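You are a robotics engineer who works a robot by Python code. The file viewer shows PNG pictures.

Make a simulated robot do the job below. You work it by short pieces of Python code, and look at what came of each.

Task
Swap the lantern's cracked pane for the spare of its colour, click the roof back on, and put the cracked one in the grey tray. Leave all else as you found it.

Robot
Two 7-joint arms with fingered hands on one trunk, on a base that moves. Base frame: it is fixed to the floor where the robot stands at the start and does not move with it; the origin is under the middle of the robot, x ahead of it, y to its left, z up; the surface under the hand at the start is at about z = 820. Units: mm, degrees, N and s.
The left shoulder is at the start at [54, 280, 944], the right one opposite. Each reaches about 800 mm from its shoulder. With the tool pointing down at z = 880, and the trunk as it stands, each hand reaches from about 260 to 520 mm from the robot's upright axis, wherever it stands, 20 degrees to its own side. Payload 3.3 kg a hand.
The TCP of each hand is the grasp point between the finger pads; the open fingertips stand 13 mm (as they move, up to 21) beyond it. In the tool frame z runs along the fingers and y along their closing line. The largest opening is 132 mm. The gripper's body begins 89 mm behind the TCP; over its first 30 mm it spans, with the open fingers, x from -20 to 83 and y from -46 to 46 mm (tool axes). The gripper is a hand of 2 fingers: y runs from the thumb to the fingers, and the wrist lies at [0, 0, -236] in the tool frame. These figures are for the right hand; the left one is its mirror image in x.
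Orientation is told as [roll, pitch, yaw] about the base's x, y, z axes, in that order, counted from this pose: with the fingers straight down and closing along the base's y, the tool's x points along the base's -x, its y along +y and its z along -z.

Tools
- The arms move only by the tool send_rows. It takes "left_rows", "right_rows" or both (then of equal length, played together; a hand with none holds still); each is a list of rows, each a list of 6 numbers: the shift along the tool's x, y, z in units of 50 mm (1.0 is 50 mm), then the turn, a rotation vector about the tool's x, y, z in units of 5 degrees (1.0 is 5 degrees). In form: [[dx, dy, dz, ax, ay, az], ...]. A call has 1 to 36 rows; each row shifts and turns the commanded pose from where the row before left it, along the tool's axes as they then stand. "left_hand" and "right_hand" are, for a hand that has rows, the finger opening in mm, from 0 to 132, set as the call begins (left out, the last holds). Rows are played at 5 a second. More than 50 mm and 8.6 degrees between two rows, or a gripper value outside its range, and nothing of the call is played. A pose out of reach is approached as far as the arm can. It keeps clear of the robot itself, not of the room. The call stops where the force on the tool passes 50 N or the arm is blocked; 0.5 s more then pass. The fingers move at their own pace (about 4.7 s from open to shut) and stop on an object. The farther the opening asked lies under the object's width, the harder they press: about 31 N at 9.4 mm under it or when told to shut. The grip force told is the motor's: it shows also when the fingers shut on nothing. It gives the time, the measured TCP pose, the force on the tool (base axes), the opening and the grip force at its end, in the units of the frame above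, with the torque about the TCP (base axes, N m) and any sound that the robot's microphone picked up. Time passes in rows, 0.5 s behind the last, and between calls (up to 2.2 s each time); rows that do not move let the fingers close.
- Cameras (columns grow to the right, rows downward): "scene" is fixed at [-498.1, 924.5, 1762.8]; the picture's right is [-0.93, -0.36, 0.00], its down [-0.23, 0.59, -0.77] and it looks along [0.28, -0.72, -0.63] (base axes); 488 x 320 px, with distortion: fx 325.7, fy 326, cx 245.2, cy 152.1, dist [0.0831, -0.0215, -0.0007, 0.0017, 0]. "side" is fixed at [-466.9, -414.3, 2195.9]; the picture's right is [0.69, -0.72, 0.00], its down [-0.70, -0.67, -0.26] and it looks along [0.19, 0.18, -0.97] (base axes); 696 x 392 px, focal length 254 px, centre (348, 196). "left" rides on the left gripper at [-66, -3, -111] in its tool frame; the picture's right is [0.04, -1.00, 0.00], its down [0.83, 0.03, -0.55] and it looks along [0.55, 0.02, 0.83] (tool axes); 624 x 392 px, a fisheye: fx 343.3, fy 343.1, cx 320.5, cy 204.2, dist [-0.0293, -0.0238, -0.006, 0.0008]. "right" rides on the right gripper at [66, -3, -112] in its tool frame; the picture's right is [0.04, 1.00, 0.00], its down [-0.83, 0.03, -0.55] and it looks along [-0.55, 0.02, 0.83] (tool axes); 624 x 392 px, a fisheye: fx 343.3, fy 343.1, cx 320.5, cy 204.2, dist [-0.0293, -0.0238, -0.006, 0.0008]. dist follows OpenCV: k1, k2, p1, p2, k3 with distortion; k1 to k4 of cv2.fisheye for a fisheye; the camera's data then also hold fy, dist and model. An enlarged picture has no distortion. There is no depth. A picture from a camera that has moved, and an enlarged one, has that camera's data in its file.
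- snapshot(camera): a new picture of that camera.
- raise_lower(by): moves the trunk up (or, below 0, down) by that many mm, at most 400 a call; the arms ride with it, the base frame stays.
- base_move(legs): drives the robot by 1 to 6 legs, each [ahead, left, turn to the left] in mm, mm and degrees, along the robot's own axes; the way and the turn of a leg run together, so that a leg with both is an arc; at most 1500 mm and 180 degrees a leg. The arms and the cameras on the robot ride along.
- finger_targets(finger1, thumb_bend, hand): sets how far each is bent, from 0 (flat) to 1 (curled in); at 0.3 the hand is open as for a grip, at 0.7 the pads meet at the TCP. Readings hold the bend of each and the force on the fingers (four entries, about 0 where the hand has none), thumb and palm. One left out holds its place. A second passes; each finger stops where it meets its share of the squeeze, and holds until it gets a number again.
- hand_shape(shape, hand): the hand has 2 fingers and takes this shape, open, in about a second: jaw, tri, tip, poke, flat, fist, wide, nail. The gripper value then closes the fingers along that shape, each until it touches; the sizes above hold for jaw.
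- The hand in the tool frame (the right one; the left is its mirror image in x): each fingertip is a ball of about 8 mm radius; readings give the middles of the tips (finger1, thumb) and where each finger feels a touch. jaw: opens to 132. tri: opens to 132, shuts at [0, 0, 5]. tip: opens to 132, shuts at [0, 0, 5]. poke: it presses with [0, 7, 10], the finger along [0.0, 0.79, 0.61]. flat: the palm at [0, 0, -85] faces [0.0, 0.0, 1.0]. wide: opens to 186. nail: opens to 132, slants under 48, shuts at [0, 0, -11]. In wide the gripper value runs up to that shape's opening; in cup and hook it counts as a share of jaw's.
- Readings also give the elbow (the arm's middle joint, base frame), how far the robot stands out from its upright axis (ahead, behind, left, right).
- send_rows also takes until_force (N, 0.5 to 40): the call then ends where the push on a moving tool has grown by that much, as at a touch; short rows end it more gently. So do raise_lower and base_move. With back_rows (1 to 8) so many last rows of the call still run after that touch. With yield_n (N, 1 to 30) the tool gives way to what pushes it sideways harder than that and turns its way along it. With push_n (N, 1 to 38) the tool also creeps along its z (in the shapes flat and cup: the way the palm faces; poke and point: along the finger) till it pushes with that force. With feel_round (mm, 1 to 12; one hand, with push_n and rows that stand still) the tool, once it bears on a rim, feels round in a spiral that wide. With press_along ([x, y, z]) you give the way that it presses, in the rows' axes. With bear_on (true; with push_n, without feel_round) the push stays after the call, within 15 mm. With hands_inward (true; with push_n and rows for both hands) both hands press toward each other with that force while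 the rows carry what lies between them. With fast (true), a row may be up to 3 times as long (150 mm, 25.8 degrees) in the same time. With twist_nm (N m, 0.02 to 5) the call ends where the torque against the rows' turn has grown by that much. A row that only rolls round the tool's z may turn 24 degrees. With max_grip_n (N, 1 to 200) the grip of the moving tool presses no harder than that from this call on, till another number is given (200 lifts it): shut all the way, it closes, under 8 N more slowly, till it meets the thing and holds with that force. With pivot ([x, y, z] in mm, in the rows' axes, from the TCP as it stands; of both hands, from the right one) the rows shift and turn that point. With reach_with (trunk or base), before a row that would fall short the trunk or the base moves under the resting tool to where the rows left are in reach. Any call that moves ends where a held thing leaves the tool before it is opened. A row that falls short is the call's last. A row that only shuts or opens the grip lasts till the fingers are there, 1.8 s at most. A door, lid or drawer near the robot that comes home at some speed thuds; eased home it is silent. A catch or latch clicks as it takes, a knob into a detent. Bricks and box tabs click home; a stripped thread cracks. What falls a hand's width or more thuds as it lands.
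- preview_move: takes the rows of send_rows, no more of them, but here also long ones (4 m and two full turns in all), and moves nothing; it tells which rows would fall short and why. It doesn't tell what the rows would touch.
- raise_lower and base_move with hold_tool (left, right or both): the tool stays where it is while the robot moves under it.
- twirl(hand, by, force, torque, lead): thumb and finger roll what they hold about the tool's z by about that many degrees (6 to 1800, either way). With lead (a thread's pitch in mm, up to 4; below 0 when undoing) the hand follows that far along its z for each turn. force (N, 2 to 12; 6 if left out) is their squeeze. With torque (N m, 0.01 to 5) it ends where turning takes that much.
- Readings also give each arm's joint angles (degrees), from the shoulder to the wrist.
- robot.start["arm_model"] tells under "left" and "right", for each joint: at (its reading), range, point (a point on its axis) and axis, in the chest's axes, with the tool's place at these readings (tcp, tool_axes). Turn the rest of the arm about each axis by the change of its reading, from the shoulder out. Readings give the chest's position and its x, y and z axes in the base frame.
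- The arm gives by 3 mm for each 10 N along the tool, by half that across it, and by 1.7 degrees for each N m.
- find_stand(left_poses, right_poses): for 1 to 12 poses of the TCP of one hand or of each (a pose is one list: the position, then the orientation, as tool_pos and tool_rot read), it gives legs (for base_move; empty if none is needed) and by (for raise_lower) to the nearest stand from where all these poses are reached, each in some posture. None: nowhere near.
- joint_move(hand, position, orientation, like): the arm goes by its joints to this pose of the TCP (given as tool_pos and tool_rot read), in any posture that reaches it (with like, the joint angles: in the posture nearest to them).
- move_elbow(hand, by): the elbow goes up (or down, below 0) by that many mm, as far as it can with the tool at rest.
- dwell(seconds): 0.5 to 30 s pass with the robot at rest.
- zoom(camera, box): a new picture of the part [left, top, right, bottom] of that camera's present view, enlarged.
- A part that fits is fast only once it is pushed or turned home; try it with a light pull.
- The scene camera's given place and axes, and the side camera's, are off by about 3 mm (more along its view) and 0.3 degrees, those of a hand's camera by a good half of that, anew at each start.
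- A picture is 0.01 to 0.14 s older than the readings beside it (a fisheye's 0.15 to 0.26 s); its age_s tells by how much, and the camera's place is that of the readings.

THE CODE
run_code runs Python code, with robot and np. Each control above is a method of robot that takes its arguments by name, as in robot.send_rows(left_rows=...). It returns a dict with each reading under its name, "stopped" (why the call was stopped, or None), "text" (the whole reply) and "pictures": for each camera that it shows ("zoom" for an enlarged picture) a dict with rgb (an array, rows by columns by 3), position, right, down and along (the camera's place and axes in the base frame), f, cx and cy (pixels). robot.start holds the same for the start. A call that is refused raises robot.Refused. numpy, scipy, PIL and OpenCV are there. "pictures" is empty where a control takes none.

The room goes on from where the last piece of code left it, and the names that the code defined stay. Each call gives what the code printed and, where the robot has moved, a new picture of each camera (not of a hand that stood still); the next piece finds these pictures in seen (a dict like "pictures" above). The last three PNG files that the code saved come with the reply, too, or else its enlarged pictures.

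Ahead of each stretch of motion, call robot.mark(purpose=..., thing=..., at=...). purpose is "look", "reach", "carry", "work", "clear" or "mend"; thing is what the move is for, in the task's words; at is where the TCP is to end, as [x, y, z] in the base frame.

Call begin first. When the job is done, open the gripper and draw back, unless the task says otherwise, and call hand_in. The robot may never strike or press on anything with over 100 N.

Request:
begin()

```text
The code runs in /workdir/runs/start0.
time_s: 0.0
left_tool_pos: [363.3, 433.6, 1008.5]
left_tool_rot: [0.0, 0.0, 0.0]
left_contact_force: [-0.6, 0.6, 0.4]
left_wrist_torque: [-0.02, -0.01, 0.0]
left_gripper_width: 131.9
left_finger_force: 0.2
left_shape: jaw
left_bend: [0.3, 0.3]
left_finger forces: [0.0, 0.1, 0.0, 0.0, 0.1, 0.0]
left_fingertips: [[-0.3, 74.7, 5.1], [0.2, -74.7, 5.1]]
left_joint angles: [161.2, -3.3, 144.5, 65.4, -82.7, 108.6, 156.7]
left_elbow: [212.3, 280.1, 1190.8]
right_tool_pos: [279.3, 50.1, 1009.2]
right_tool_rot: [0.0, 0.0, -0.1]
right_contact_force: [0.2, -0.3, -0.4]
right_wrist_torque: [0.0, -0.01, 0.01]
right_gripper_width: 132.1
right_finger_force: 0.1
right_shape: jaw
right_bend: [0.3, 0.3]
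right_finger forces: [0.0, 0.0, 0.1, 0.1, 0.1, 0.1]
right_fingertips: [[-0.4, 74.0, 5.1], [0.1, -74.2, 5.3]]
right_joint angles: [160.2, -18.4, -121.6, 51.1, 63.4, 107.6, -148.8]
right_elbow: [198.3, -163.8, 1169.1]
trunk travel left (down, up): [-228.0, 533.0]
robot x, y, heading: [-0.3, 1.4, 0.2]
stands out: [456.0, 280.0, 518.0, 344.0]
chest position: [37.3, 1.3, 945.7]
chest axes: [[0.986, -0.0003, -0.1668], [0.0, 1.0, -0.0016], [0.1668, 0.0016, 0.986]]
at 0 s; pictures: scene, right, left, side
```

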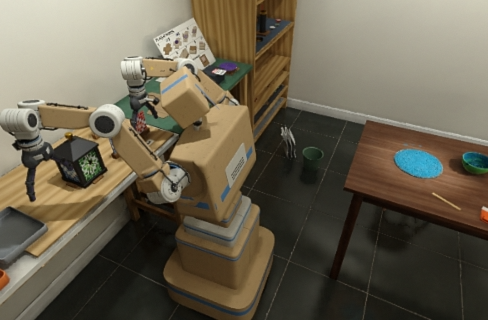

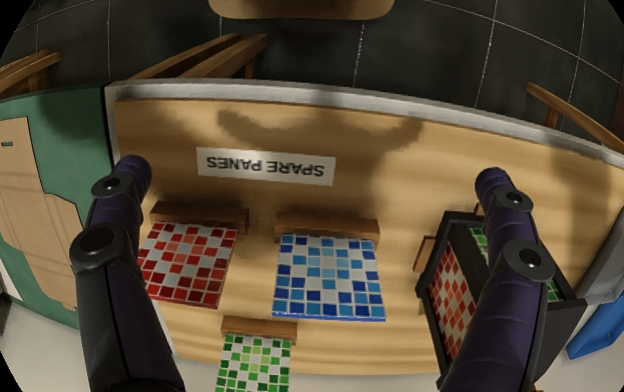

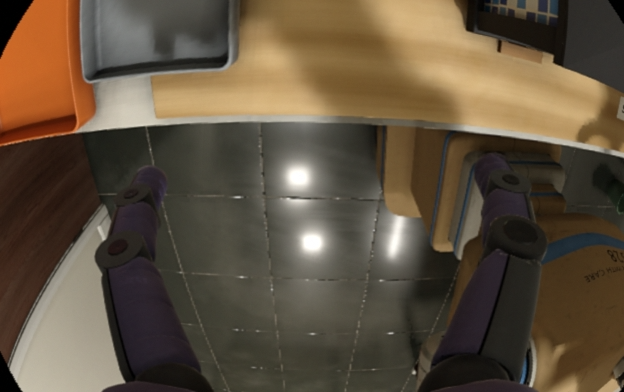

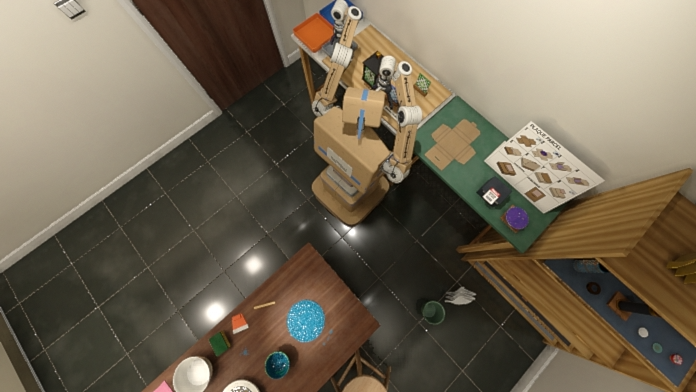

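```python
from PIL import Image
import cv2, os
print(os.getcwd())
print(robot.start.keys())
def sv(p,name): Image.fromarray(np.asarray(p['rgb']).astype(np.uint8)).save(name)
z1=robot.zoom(camera='scene',box=[40,115,130,205]); 
print(z1['text'])
print({k:v for k,v in z1['pictures']['zoom'].items() if k!='rgb'}, z1['pictures']['zoom']['rgb'].shape)
sv(z1['pictures']['zoom'],'z1.png')
z2=robot.zoom(camera='side',box=[340,30,450,130]); sv(z2['pictures']['zoom'],'z2.png')
z3=robot.zoom(camera='scene',box=[0,70,200,290]); sv(z3['pictures']['zoom'],'z3.png')
for c in ['left','right','scene','side']:
    print(c,{k:v for k,v in robot.start['pictures'][c].items() if k!='rgb'})
print(robot.start['arm_model'])
```

```text
/workdir/runs/start0
dict_keys(['stopped', 'text', 'time_s', 'left_tool_pos', 'left_tool_rot', 'left_contact_force', 'left_wrist_torque', 'left_gripper_width', 'left_finger_force', 'left_shape', 'left_bend', 'left_finger forces', 'left_fingertips', 'left_joint angles', 'left_elbow', 'right_tool_pos', 'right_tool_rot', 'right_contact_force', 'right_wrist_torque', 'right_gripper_width', 'right_finger_force', 'right_shape', 'right_bend', 'right_finger forces', 'right_fingertips', 'right_joint angles', 'right_elbow', 'trunk travel left (down, up)', 'robot x, y, heading', 'stands out', 'chest position', 'chest axes', 'pictures', 'arm_model'])
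3.61 times; it has an f, cx and cy of its own
{'position': array([-498.1,  924.5, 1762.8]), 'right': array([-0.931, -0.365,  0.   ]), 'down': array([-0.2309,  0.589 , -0.7745]), 'along': array([ 0.2827, -0.721 , -0.6326]), 'f': 1174.2, 'cx': 810.3, 'cy': 132.2, 'age_s': 0.065} (321, 488, 3)
left {'position': array([ 430. ,  431.3, 1119.6]), 'right': array([-4.080e-02, -9.992e-01,  8.000e-04]), 'down': array([-0.8326,  0.0345,  0.5527]), 'along': array([-0.5523,  0.0219, -0.8334]), 'f': 343.3, 'cx': 320.5, 'cy': 204.2, 'fy': 343.1, 'dist': array([-0.0293, -0.0238, -0.006 ,  0.0008]), 'model': 'fisheye', 'age_s': 0.248}
right {'position': array([ 215.3,   46.8, 1121.6]), 'right': array([-4.020e-02,  9.992e-01,  6.000e-04]), 'down': array([0.8341, 0.0332, 0.5507]), 'along': array([ 0.5502,  0.0227, -0.8347]), 'f': 343.3, 'cx': 320.5, 'cy': 204.2, 'fy': 343.1, 'dist': array([-0.0293, -0.0238, -0.006 ,  0.0008]), 'model': 'fisheye', 'age_s': 0.185}
scene {'position': array([-498.1,  924.5, 1762.8]), 'right': array([-0.931, -0.365,  0.   ]), 'down': array([-0.2309,  0.589 , -0.7745]), 'along': array([ 0.2827, -0.721 , -0.6326]), 'f': 325.7, 'cx': 245.2, 'cy': 152.1, 'fy': 326.0, 'dist': array([ 0.0831, -0.0215, -0.0007,  0.0017,  0.    ]), 'model': 'radial', 'age_s': 0.065}
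side {'position': array([-466.9, -414.3, 2195.9]), 'right': array([ 0.691 , -0.7228,  0.    ]), 'down': array([-0.6979, -0.6672, -0.2606]), 'along': array([ 0.1883,  0.1801, -0.9655]), 'f': 254.4, 'cx': 348.0, 'cy': 196.0, 'age_s': 0.065}
{'left': {'at': [161.24, -3.34, 144.53, 65.44, -82.72, 108.6, 156.7], 'range': [[-66.0, 170.0], [-23.0, 147.0], [-147.0, 147.0], [2.0, 144.0], [-84.0, 84.0], [-115.0, 115.0], [-172.0, 172.0]], 'point': [[16.2, 212.7, 0.8], [16.1, 278.7, 0.9], [43.9, 273.5, 83.6], [130.7, 277.7, 270.1], [296.8, 368.9, 334.4], [266.8, 430.5, 352.3], [276.1, 430.6, 298.1]], 'axis': [[0.0003, -1.0, -0.0016], [-0.9481, -0.0008, 0.3179], [-0.3174, 0.0597, -0.9464], [-0.5353, 0.8125, 0.2308], [0.0367, 0.2953, -0.9547], [-0.9049, -0.3955, -0.1572], [-0.17, -0.0025, 0.9854]], 'slides': [False, False, False, False, False, False, False], 'tcp': [307.0, 431.1, 119.4], 'tool_axes': [[-0.9854, 0.0, -0.17], [-0.0004, 1.0, 0.0025], [0.17, 0.0025, -0.9854]]}, 'right': {'at': [160.25, -18.36, -121.64, 51.08, 63.44, 107.64, -148.81], 'range': [[-66.0, 170.0], [-23.0, 147.0], [-147.0, 147.0], [2.0, 144.0], [-84.0, 84.0], [-115.0, 115.0], [-172.0, 172.0]], 'point': [[16.3, -215.7, 0.2], [16.3, -281.7, 0.1], [44.0, -254.3, 78.2], [120.1, -167.5, 248.6], [221.7, -11.4, 321.5], [183.7, 46.3, 337.0], [193.0, 46.6, 282.8]], 'axis': [[0.0003, -1.0, -0.0016], [0.9424, 0.0008, -0.3344], [0.3173, 0.3136, 0.895], [-0.8578, 0.4974, 0.1298], [-0.0073, -0.2642, 0.9644], [-0.8433, -0.5168, -0.1479], [0.1698, 0.005, -0.9855]], 'slides': [False, False, False, False, False, False, False], 'tcp': [223.8, 47.5, 104.1], 'tool_axes': [[-0.9855, 0.0014, -0.1698], [0.0005, 1.0, 0.0052], [0.1698, 0.005, -0.9855]]}}
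at 0 s; pictures: z1.png, z2.png, z3.png
```

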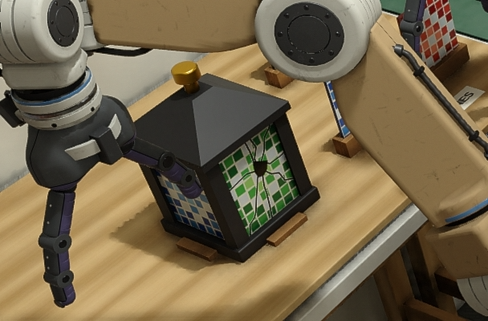

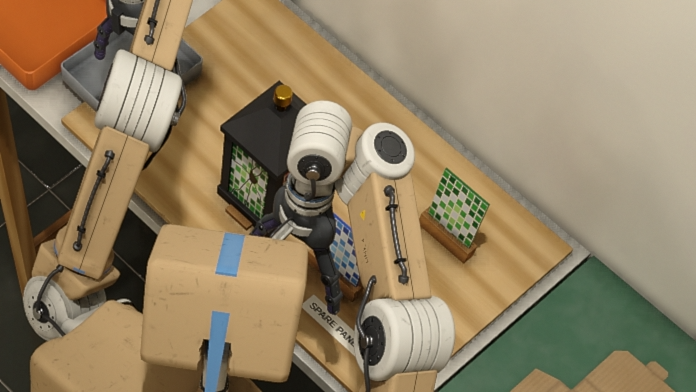

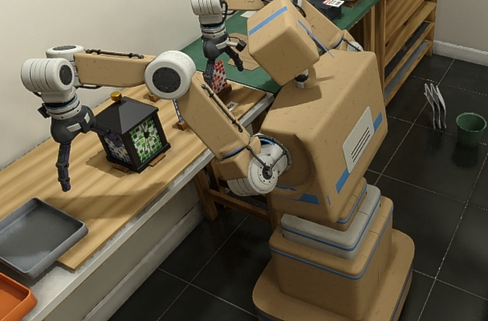

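```python
Z={}
def zm(name,cam,box,scale=2):
    z=robot.zoom(camera=cam,box=box); p=z['pictures']['zoom']; Z[name]=p
    im=Image.fromarray(np.asarray(p['rgb']).astype(np.uint8))
    im=im.resize((im.width*scale,im.height*scale),Image.LANCZOS); im.save(name+'.png')
    p['scale']=scale
    print(name,z['text'],im.size)
    return p
zm('a1','scene',[40,128,124,188]);
zm('a2','side',[345,42,410,100]);
zm('a3','side',[395,62,450,105]);
```

```text
a1 5.41 times; it has an f, cx and cy of its own (976, 642)
a2 6.76 times; it has an f, cx and cy of its own (1392, 784)
a3 9.12 times; it has an f, cx and cy of its own (1392, 784)
at 0 s; pictures: a1.png, a2.png, a3.png
```

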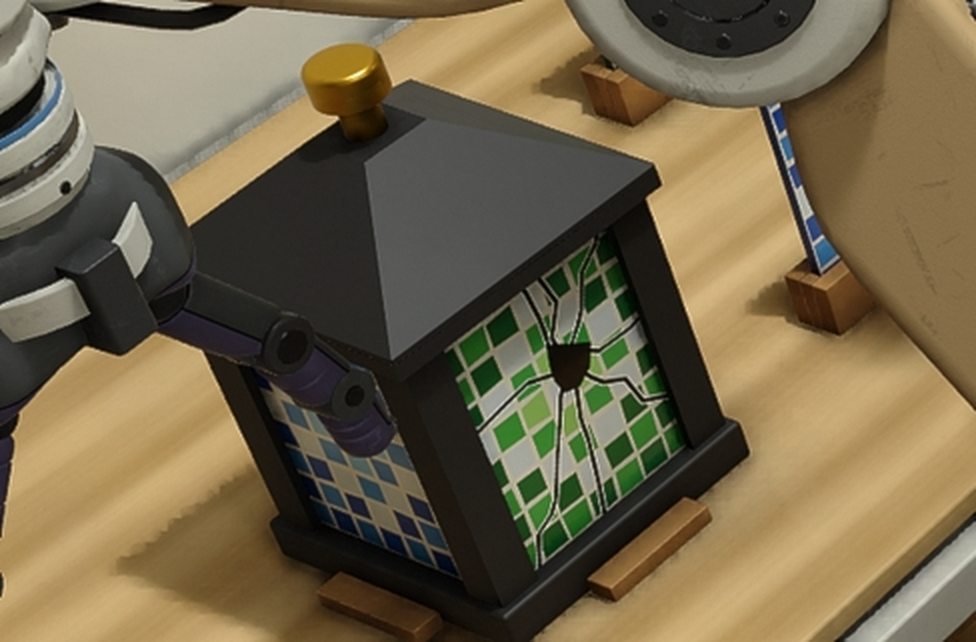

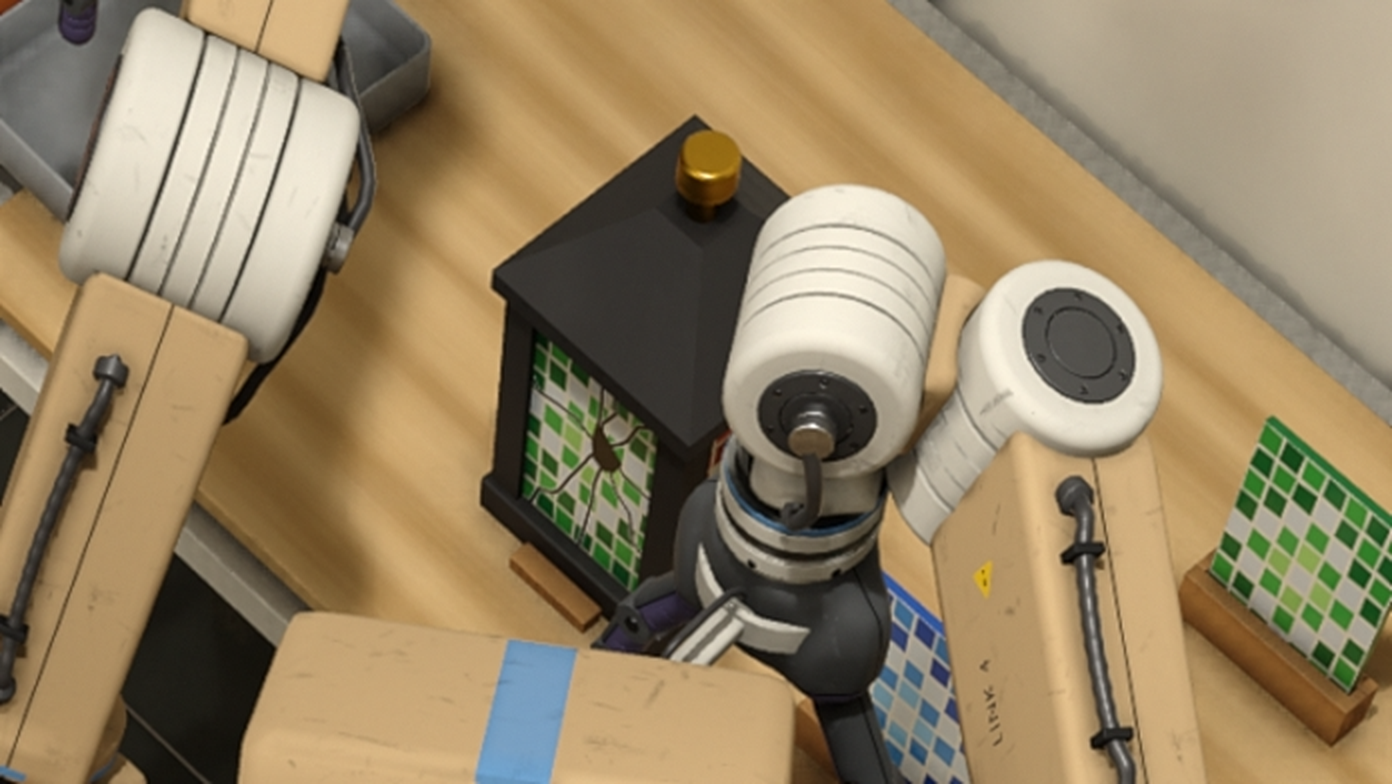

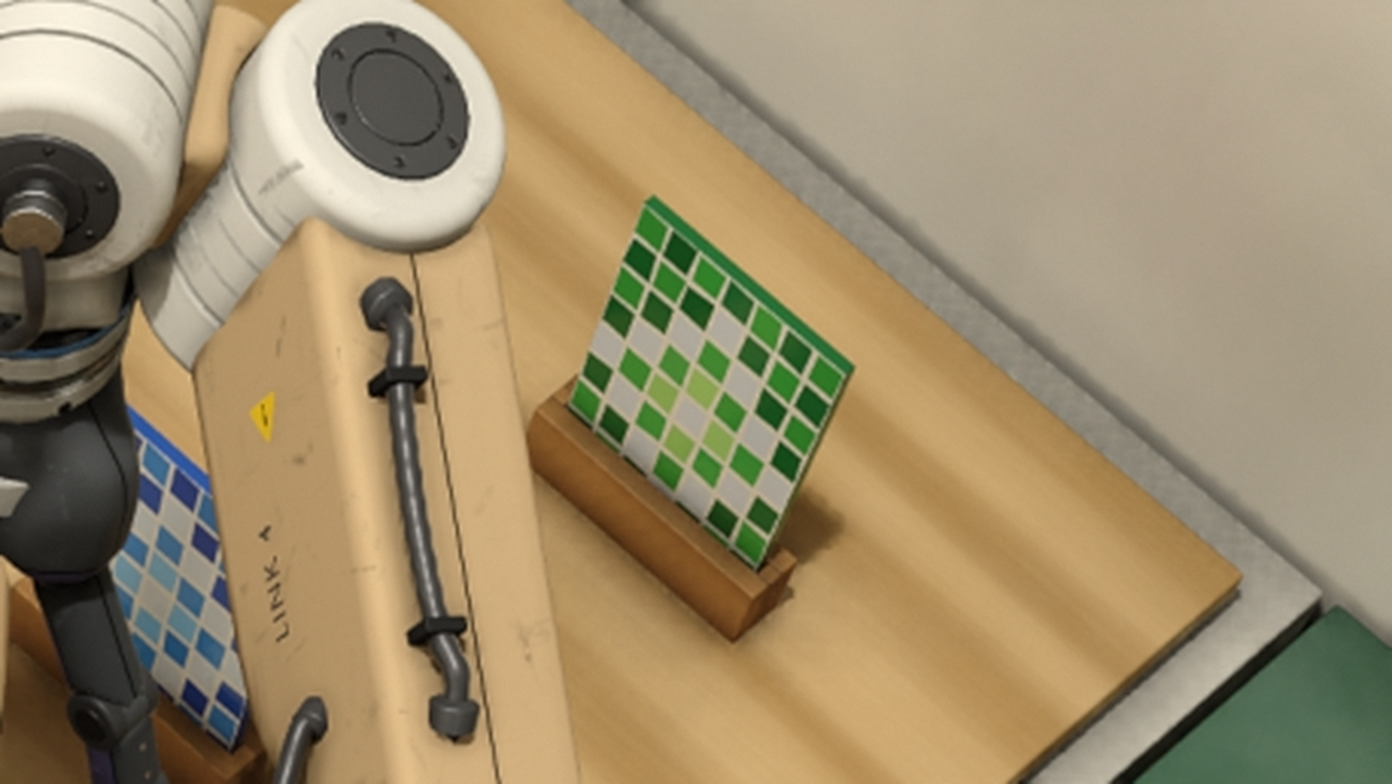

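```python
zm('b1','right',[390,190,624,392]);
zm('b2','right',[130,180,400,392]);
zm('b3','left',[440,0,624,110]);
```

```text
b1 0.82 times; it has an f, cx and cy of its own (1248, 1248)
b2 1.81 times; it has an f, cx and cy of its own (1248, 1248)
b3 0.98 times; it has an f, cx and cy of its own (1248, 1248)
at 0 s; pictures: b1.png, b2.png, b3.png
```

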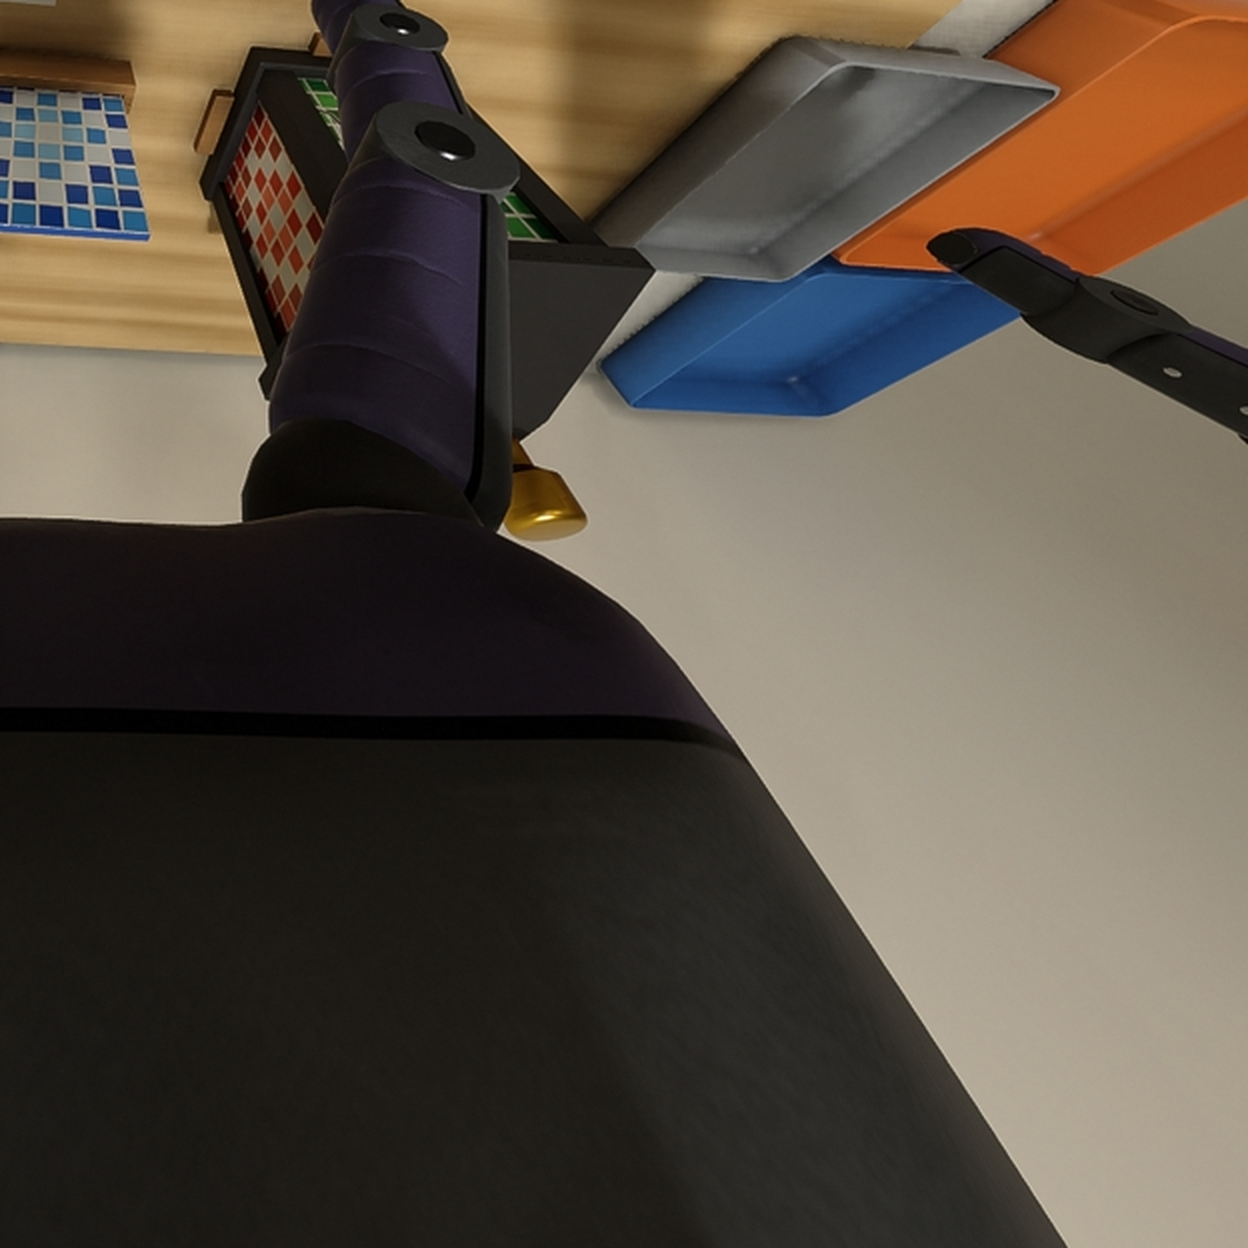

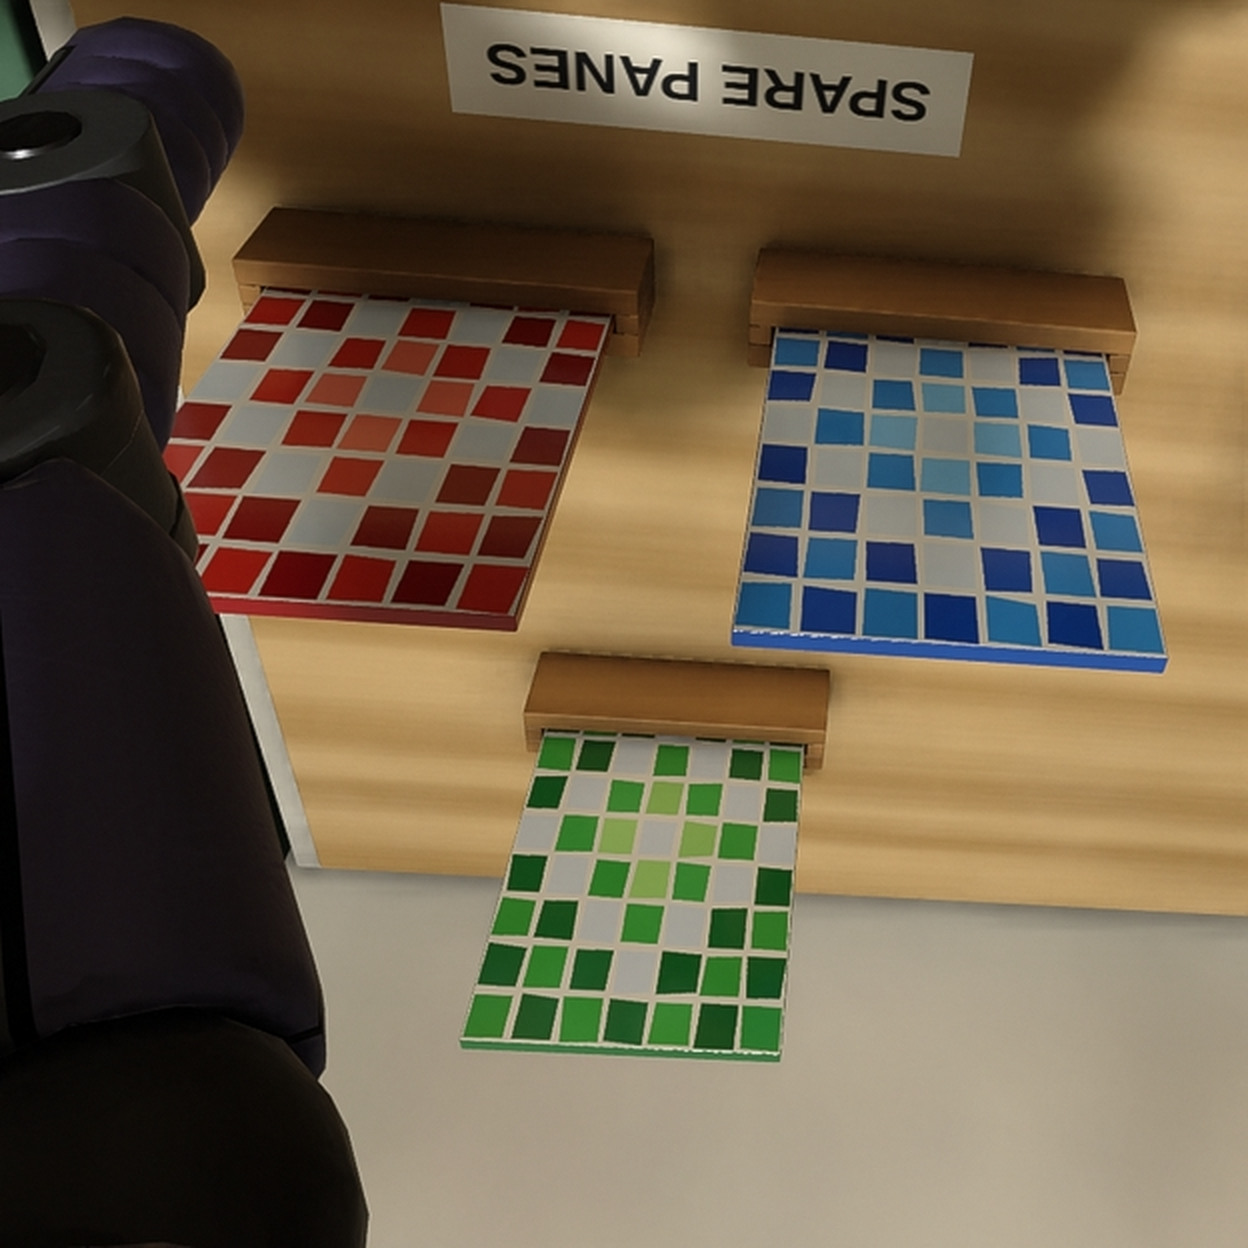

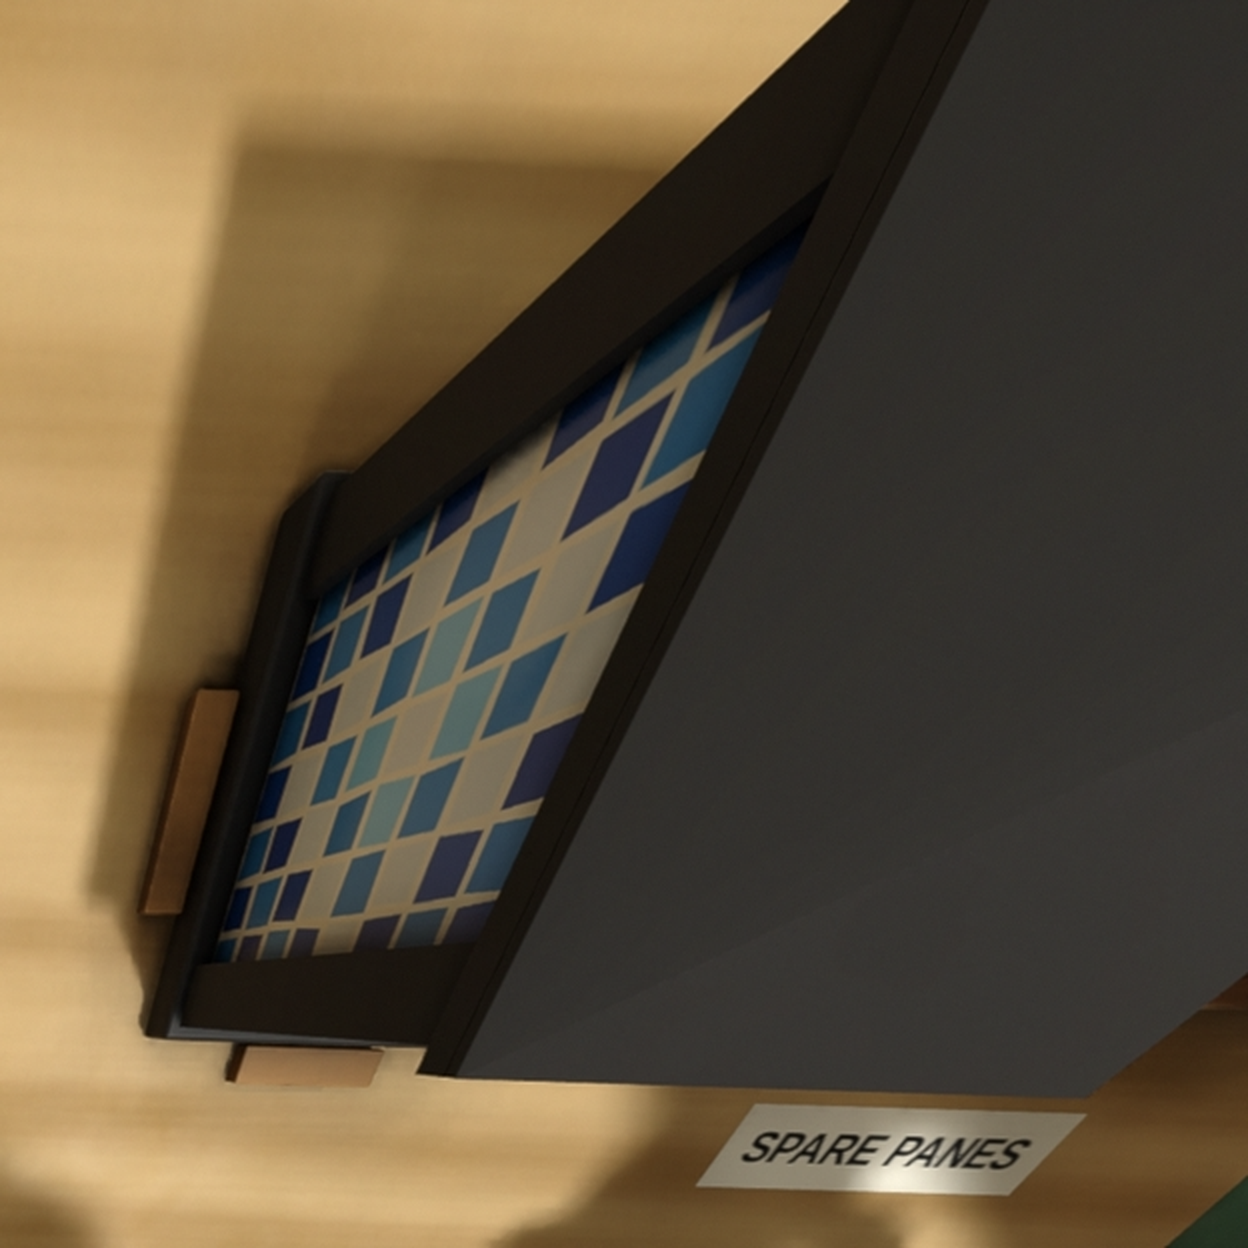

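```python
def ray(p,u,v):
    s=p.get('scale',1)
    u=(u+0.5)/s-0.5; v=(v+0.5)/s-0.5
    if p.get('model')=='fisheye':
        K=np.array([[p['f'],0,p['cx']],[0,p['fy'],p['cy']],[0,0,1]])
        xy=cv2.fisheye.undistortPoints(np.array([[[u,v]]],float),K,np.array(p['dist'],float))[0,0]
    elif p.get('model')=='radial':
        K=np.array([[p['f'],0,p['cx']],[0,p['fy'],p['cy']],[0,0,1]])
        xy=cv2.undistortPoints(np.array([[[u,v]]],float),K,np.array(p['dist'],float))[0,0]
    else:
        xy=[(u-p['cx'])/p['f'],(v-p['cy'])/p['f']]
    d=np.array(p['right'])*xy[0]+np.array(p['down'])*xy[1]+np.array(p['along'])
    return np.array(p['position'],float), d/np.linalg.norm(d)
def proj(p,X):
    X=np.atleast_2d(np.array(X,float))-p['position']
    c=np.stack([X@p['right'],X@p['down'],X@p['along']],1)
    s=p.get('scale',1)
    if p.get('model')=='fisheye':
        K=np.array([[p['f'],0,p['cx']],[0,p['fy'],p['cy']],[0,0,1]])
        uv=cv2.fisheye.projectPoints(c[None],np.zeros(3),np.zeros(3),K,np.array(p['dist'],float))[0][0]
    elif p.get('model')=='radial':
        K=np.array([[p['f'],0,p['cx']],[0,p['fy'],p['cy']],[0,0,1]])
        uv=cv2.projectPoints(c,np.zeros(3),np.zeros(3),K,np.array(p['dist'],float))[0][:,0]
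    else:
        uv=np.stack([p['f']*c[:,0]/c[:,2]+p['cx'],p['f']*c[:,1]/c[:,2]+p['cy']],1)
    return (uv+0.5)*s-0.5
def tri(*obs):
    A=np.zeros((3,3));b=np.zeros(3);rs=[]
    for n,u,v in obs:
        o,d=ray(Z[n],u,v); M=np.eye(3)-np.outer(d,d); A+=M; b+=M@o; rs.append((o,M))
    X=np.linalg.solve(A,b)
    return X.round(1),[round(float(np.linalg.norm(M@(X-o))),1) for o,M in rs]
def onz(n,u,v,z):
    o,d=ray(Z[n],u,v); return (o+d*(z-o[2])/d[2]).round(1)
print('knob top',tri(('a1',342,65),('a2',711,152)))
print('knob top',tri(('a1',342,65),('a2',711,152),('b1',546,526)))
print('roof FL top',tri(('a1',390,360),('a2',495,272),('b3',455,1076)))
print('roof FL bot',tri(('a1',399,382),('a2',494,291),('b3',418,1073)))
print('roof FR top',tri(('a1',655,163),('a2',688,446)))
print('base FL bot',tri(('a2',483,503),('b3',146,1035)))
print('cleat front L top outer',tri(('a1',607,587),('a2',512,560),('b3',236,1085)))
print('green TL (y+)',tri(('a3',651,199),('b2',780,1057)))
print('green TR (y-)',tri(('a3',851,370),('b2',461,1044)))
print('holder bottom R',tri(('a3',736,641),('b2',541,653)))
print('holder top R',tri(('a3',748,603),('b2',525,711)))
print('green BR',tri(('a3',757,569),('b2',543,731)))
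print('green BL',tri(('a3',568,405),('b2',803,745)))
for k in Z: print(k,{a:b for a,b in Z[k].items() if a!='rgb'})
```

```text
knob top (array([ 466.2,  243.8, 1043.5]), [0.2, 0.2])
knob top (array([ 466.3,  242.9, 1045.8]), [2.3, 1.8, 3.7])
roof FL top (array([412.5, 307.9, 975.3]), [1.8, 1.8, 0.9])
roof FL bot (array([412.3, 307.6, 965.5]), [1.8, 2.0, 0.6])
roof FR top (array([401.2, 187.8, 978. ]), [1.3, 1.3])
base FL bot (array([413.8, 306.6, 832.7]), [0.8, 0.8])
cleat front L top outer (array([397.5, 272.9, 840.8]), [2.5, 2.7, 0.3])
green TL (y+) (array([592.5,  24.4, 964.3]), [0.8, 0.8])
green TR (y-) (array([587. , -61.2, 964.4]), [1.3, 1.3])
holder bottom R (array([576.6, -67.7, 847.3]), [1.4, 1.4])
holder top R (array([572.9, -66.8, 871.6]), [2.3, 2.3])
green BR (array([583.3, -61.6, 872.6]), [1.3, 1.3])
green BL (array([587.9,  24.1, 873.2]), [0.6, 0.6])
a1 {'position': array([-498.1,  924.5, 1762.8]), 'right': array([-0.931, -0.365,  0.   ]), 'down': array([-0.2309,  0.589 , -0.7745]), 'along': array([ 0.2827, -0.721 , -0.6326]), 'f': 1762.9, 'cx': 1110.4, 'cy': 128.6, 'age_s': 0.065, 'scale': 2}
a2 {'position': array([-466.9, -414.3, 2195.9]), 'right': array([ 0.691 , -0.7228,  0.    ]), 'down': array([-0.6979, -0.6672, -0.2606]), 'along': array([ 0.1883,  0.1801, -0.9655]), 'f': 1719.4, 'cx': 148.6, 'cy': 1040.8, 'age_s': 0.065, 'scale': 2}
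a3 {'position': array([-466.9, -414.3, 2195.9]), 'right': array([ 0.691 , -0.7228,  0.    ]), 'down': array([-0.6979, -0.6672, -0.2606]), 'along': array([ 0.1883,  0.1801, -0.9655]), 'f': 2319.2, 'cx': -331.2, 'cy': 1221.6, 'age_s': 0.065, 'scale': 2}
b1 {'position': array([ 215.3,   46.8, 1121.6]), 'right': array([-4.020e-02,  9.992e-01,  6.000e-04]), 'down': array([0.8341, 0.0332, 0.5507]), 'along': array([ 0.5502,  0.0227, -0.8347]), 'f': 282.8, 'cx': 17.5, 'cy': 17.5, 'age_s': 0.185, 'scale': 2}
b2 {'position': array([ 215.3,   46.8, 1121.6]), 'right': array([-4.020e-02,  9.992e-01,  6.000e-04]), 'down': array([0.8341, 0.0332, 0.5507]), 'along': array([ 0.5502,  0.0227, -0.8347]), 'f': 619.9, 'cx': 457.6, 'cy': 110.8, 'age_s': 0.185, 'scale': 2}
b3 {'position': array([ 430. ,  431.3, 1119.6]), 'right': array([-4.080e-02, -9.992e-01,  8.000e-04]), 'down': array([-0.8326,  0.0345,  0.5527]), 'along': array([-0.5523,  0.0219, -0.8334]), 'f': 337.6, 'cx': -100.2, 'cy': 723.9, 'age_s': 0.248, 'scale': 2}
at 0 s; pictures: none, as the robot has not moved
```

```python
zm('c1','side',[290,0,460,130]);
zm('c2','scene',[0,190,90,290]);
zm('c3','left',[60,0,300,140]);
```

```text
c1 3.02 times; it has an f, cx and cy of its own (1392, 784)
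c2 3.29 times; it has an f, cx and cy of its own (976, 642)
c3 1.45 times; it has an f, cx and cy of its own (1248, 1248)
at 0 s; pictures: c1.png, c2.png, c3.png
```

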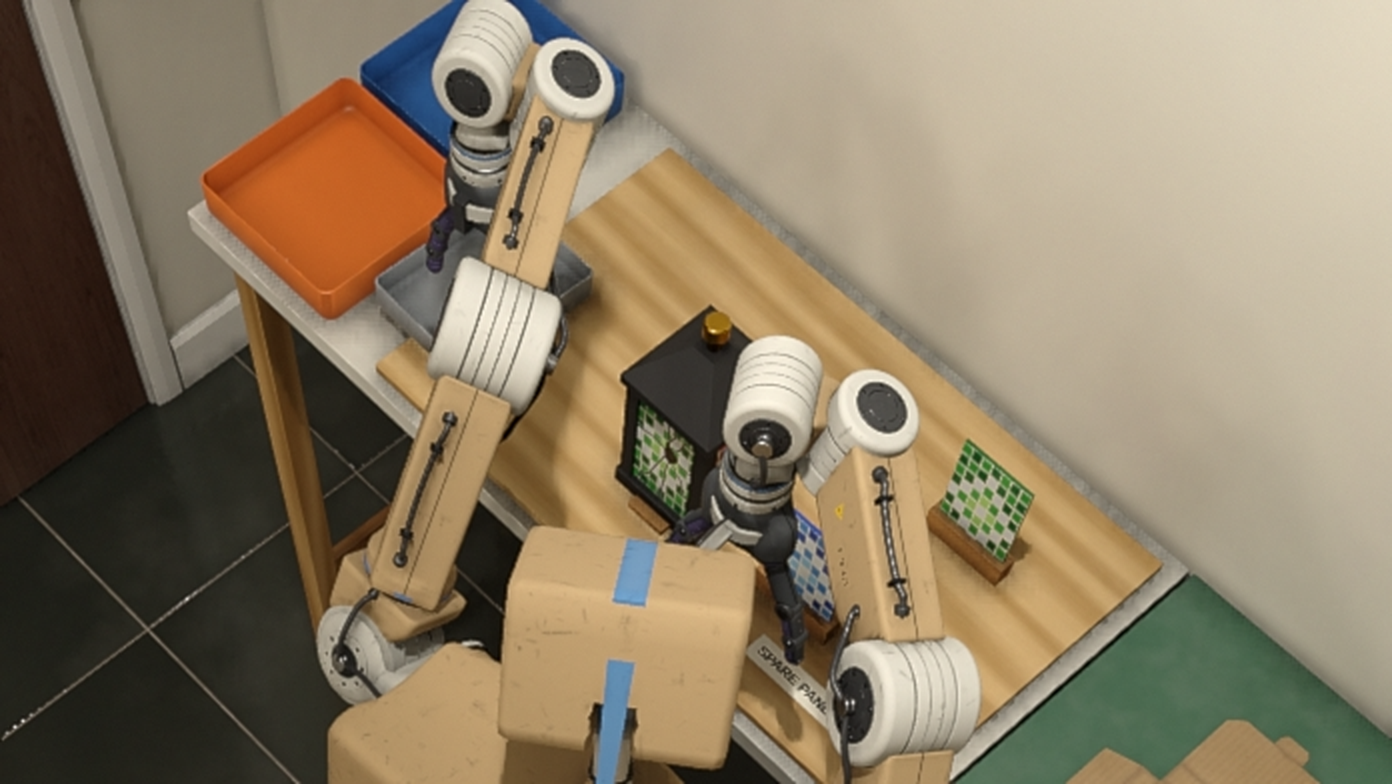

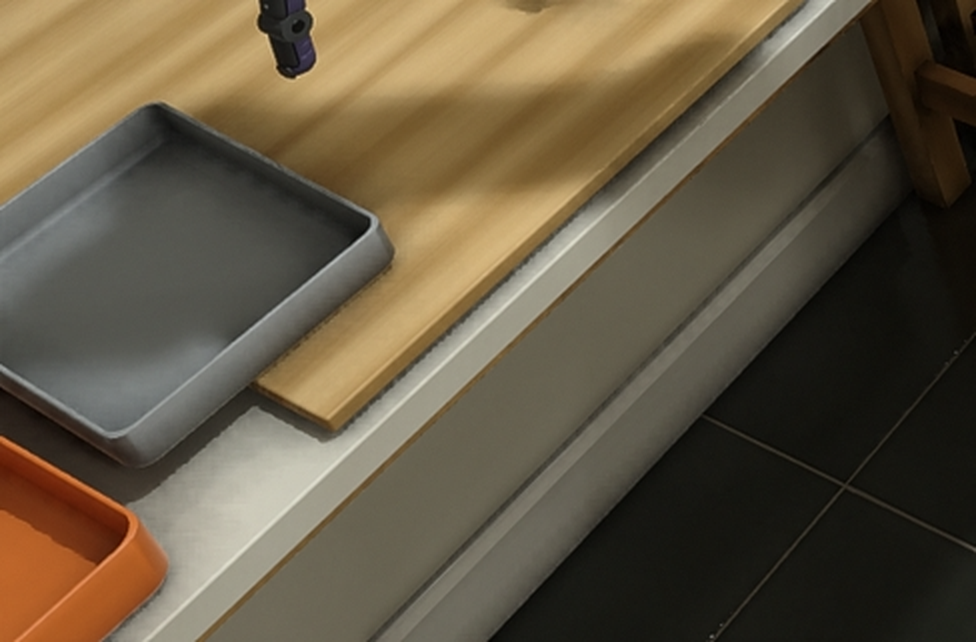

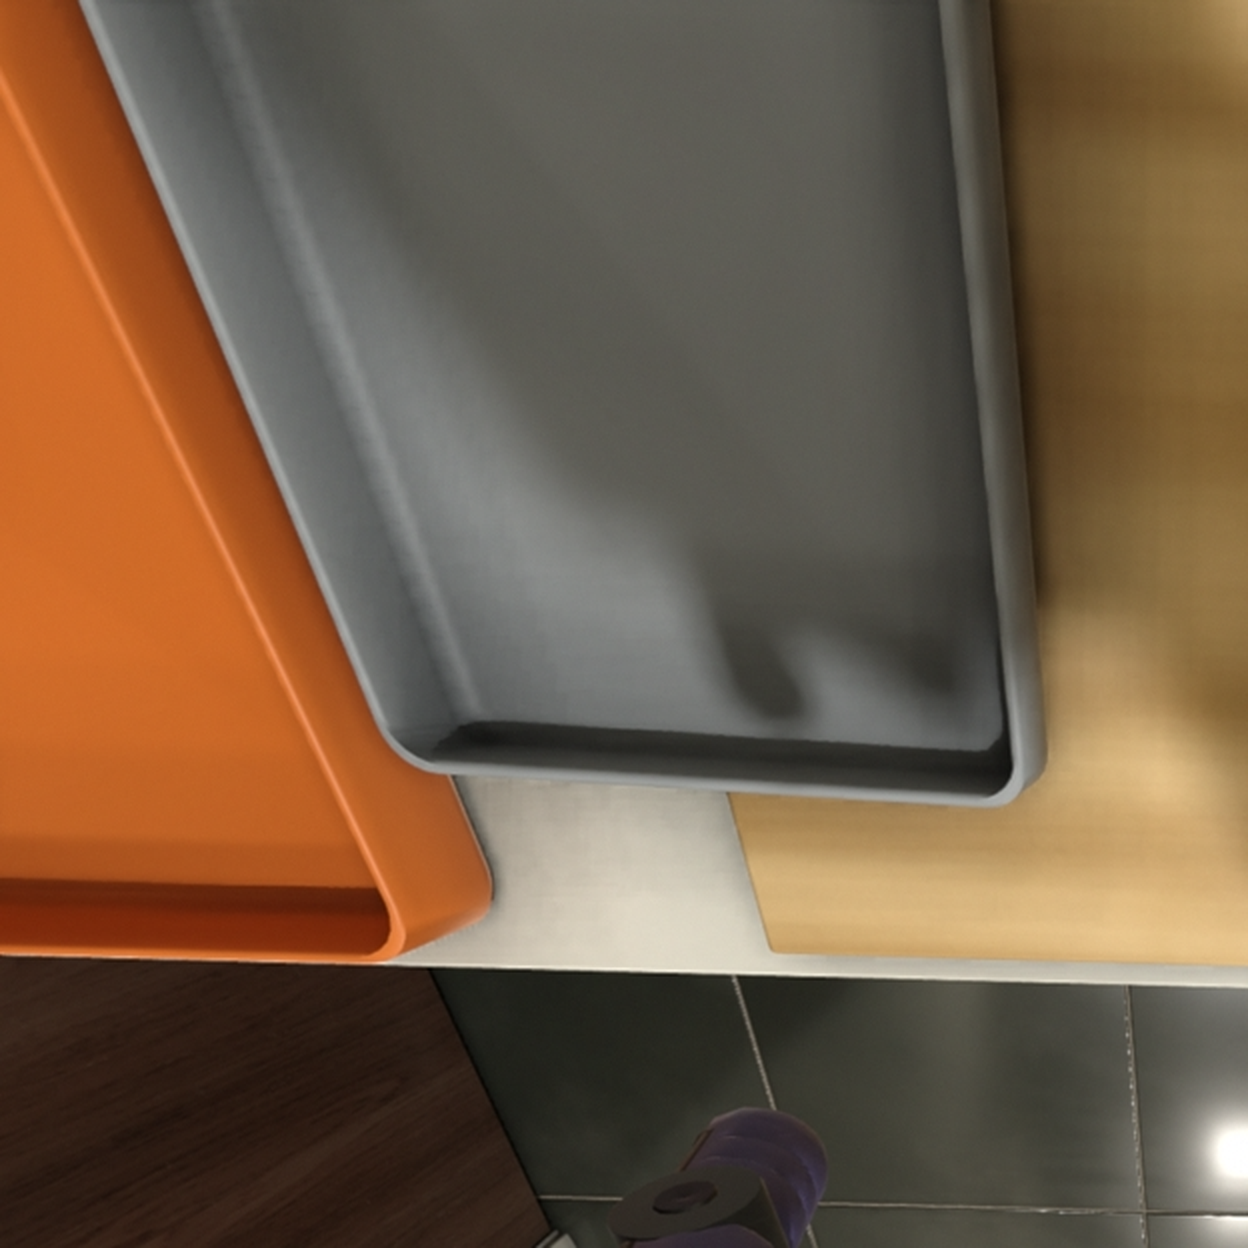

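```python
print('board FL corner top',tri(('c1',377,366),('c2',330,418),('c3',772,951)))
print('tray FR rim',tri(('c2',376,219),('c3',1010,795)))
print('tray FL rim',tri(('c1',377,281),('c2',115,436),('c3',402,752)))
print('tray BR rim',tri(('c1',591,273),('c2',152,103)))
print('label',tri(('b2',959,156),('b3',753,1104)),tri(('b2',974,53),('b3',696,1186)),tri(('b2',441,3),('b3',1011,1194)),tri(('b2',453,111),('b3',1087,1114)))
print('board BR',tri(('a3',1242,577),('b2',321,868)))
def ortho(p,z,x0,x1,y0,y1,res):
    xs=np.arange(x1,x0,-res); ys=np.arange(y1,y0,-res)
    X,Y=np.meshgrid(xs,ys,indexing='ij')
    q=dict(p); q['scale']=1
    uv=proj(q,np.stack([X.ravel(),Y.ravel(),np.full(X.size,z)],1)).reshape(X.shape+(2,)).astype(np.float32)
    im=cv2.remap(np.asarray(p['rgb']).astype(np.uint8),uv[...,0],uv[...,1],cv2.INTER_CUBIC)
    return im
def grid(im,x0,x1,y0,y1,res,step):
    im=im.copy()
    for x in np.arange(np.ceil(x0/step)*step,x1,step):
        r=int(round((x1-x)/res)); cv2.line(im,(0,r),(im.shape[1],r),(0,255,255),1); cv2.putText(im,str(int(x)),(2,r-2),0,0.4,(255,0,0),1)
    for y in np.arange(np.ceil(y0/step)*step,y1,step):
        c=int(round((y1-y)/res)); cv2.line(im,(c,0),(c,im.shape[0]),(0,255,255),1); cv2.putText(im,str(int(y)),(c+2,12),0,0.4,(255,0,0),1)
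    return im
a=(250,800,-250,850,0.8)
Image.fromarray(grid(ortho(Z['c1'],832,*a),*a,100)).save('o1.png')
Image.fromarray(grid(ortho(robot.start['pictures']['right'],832,*a),*a,100)).save('o2.png')
```

```text
board FL corner top (array([342.7, 590.5, 832.1]), [2.4, 1.7, 1.4])
tray FR rim (array([388.4, 502.8, 866.5]), [0.6, 0.6])
tray FL rim (array([402.2, 645.8, 862.4]), [2.5, 1.9, 1.2])
tray BR rim (array([564.6, 486.5, 866.3]), [1.8, 1.8])
label (array([383.1,  66.2, 831.4]), [1.5, 1.5]) (array([352.9,  68. , 831.6]), [1.0, 1.0]) (array([344.3, -66.4, 830.5]), [1.6, 1.6]) (array([374.4, -68. , 830.7]), [2.2, 2.2])
board BR (array([ 716.6, -174.4,  845.8]), [2.3, 2.3])
at 0 s; pictures: o1.png, o2.png
```

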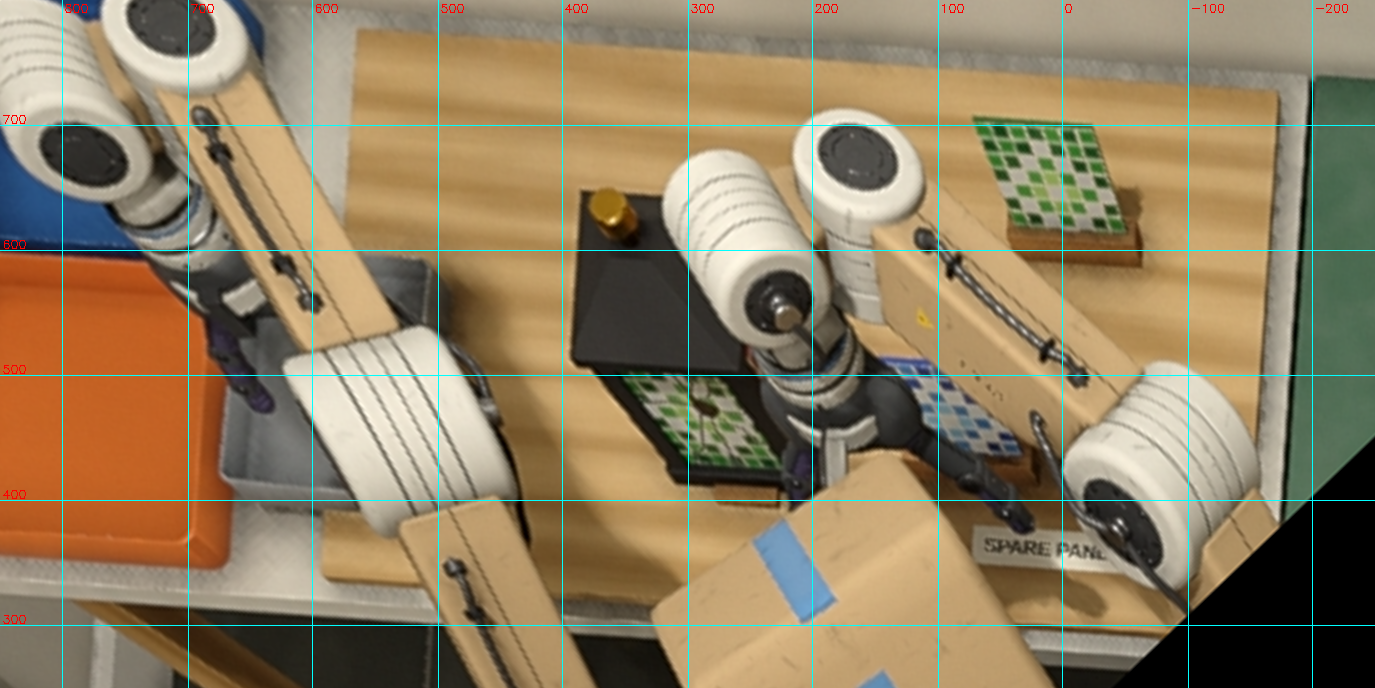

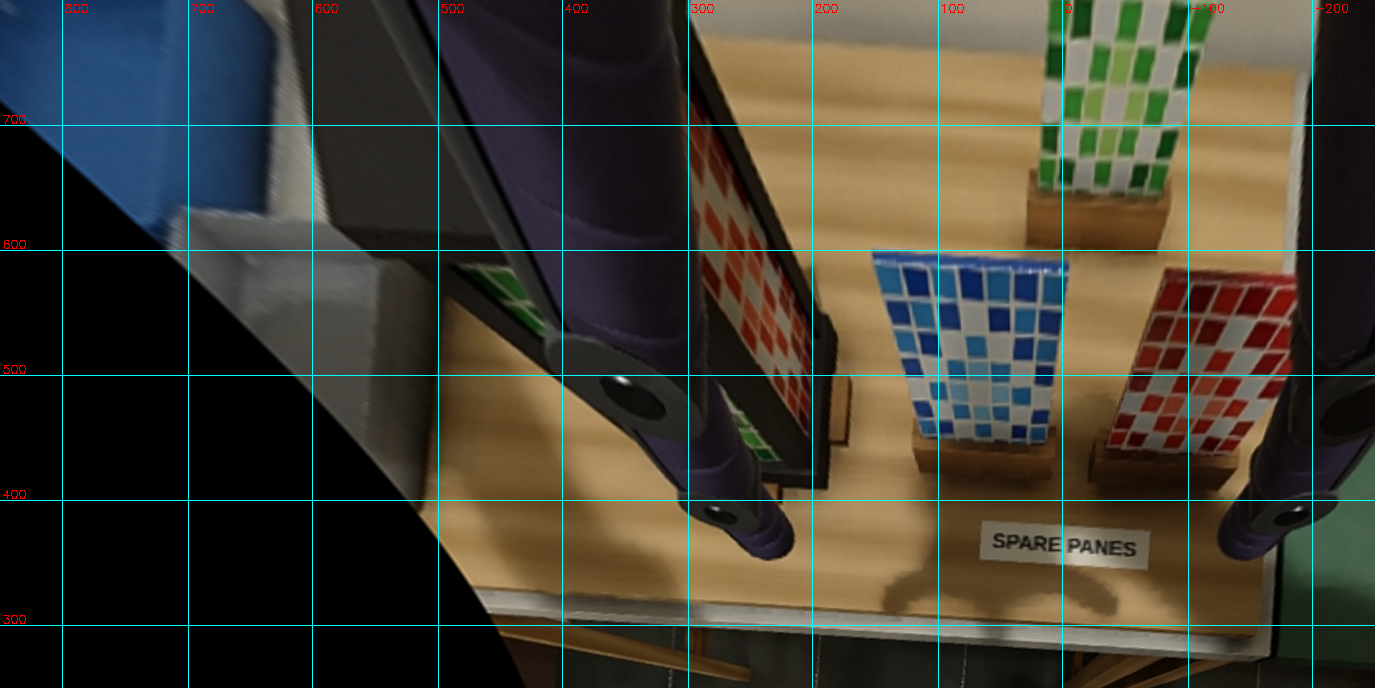

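```python
yw=-94
RP=[[466,244,1030,0,0,yw],[466,244,1090,0,0,yw],[410,400,900,0,0,yw],[410,400,1090,0,0,yw],[595,-18,945,0,0,yw],[595,-18,1060,0,0,yw],[415,248,1100,0,0,yw],[415,248,950,0,0,yw]]
LP=[[415,248,950,0,0,yw],[415,248,1100,0,0,yw],[430,570,1050,0,0,yw]]
r=robot.find_stand(left_poses=LP,right_poses=RP); print(r['text'])
r=robot.find_stand(right_poses=RP); print(r['text'])
r=robot.find_stand(left_poses=LP); print(r['text'])
r=robot.find_stand(left_poses=LP,right_poses=RP[:2]+RP[4:]); print(r['text'])
r=robot.find_stand(left_poses=LP+RP[:4],right_poses=RP[4:]); print(r['text'])
zm('d1','scene',[90,60,300,320]);
zm('d2','side',[280,50,440,230]);
```

```text
legs: None
by: None
legs: [[75.0, 75.0, 0.0], [0.0, 0.0, 60.0]]
by: 200.0
legs: [[0.0, 0.0, -15.0]]
by: 300.0
legs: None
by: None
legs: None
by: None
d1 1.26 times; it has an f, cx and cy of its own (976, 642)
d2 2.18 times; it has an f, cx and cy of its own (1392, 784)
at 0 s; pictures: scene, side, d1.png, d2.png
```

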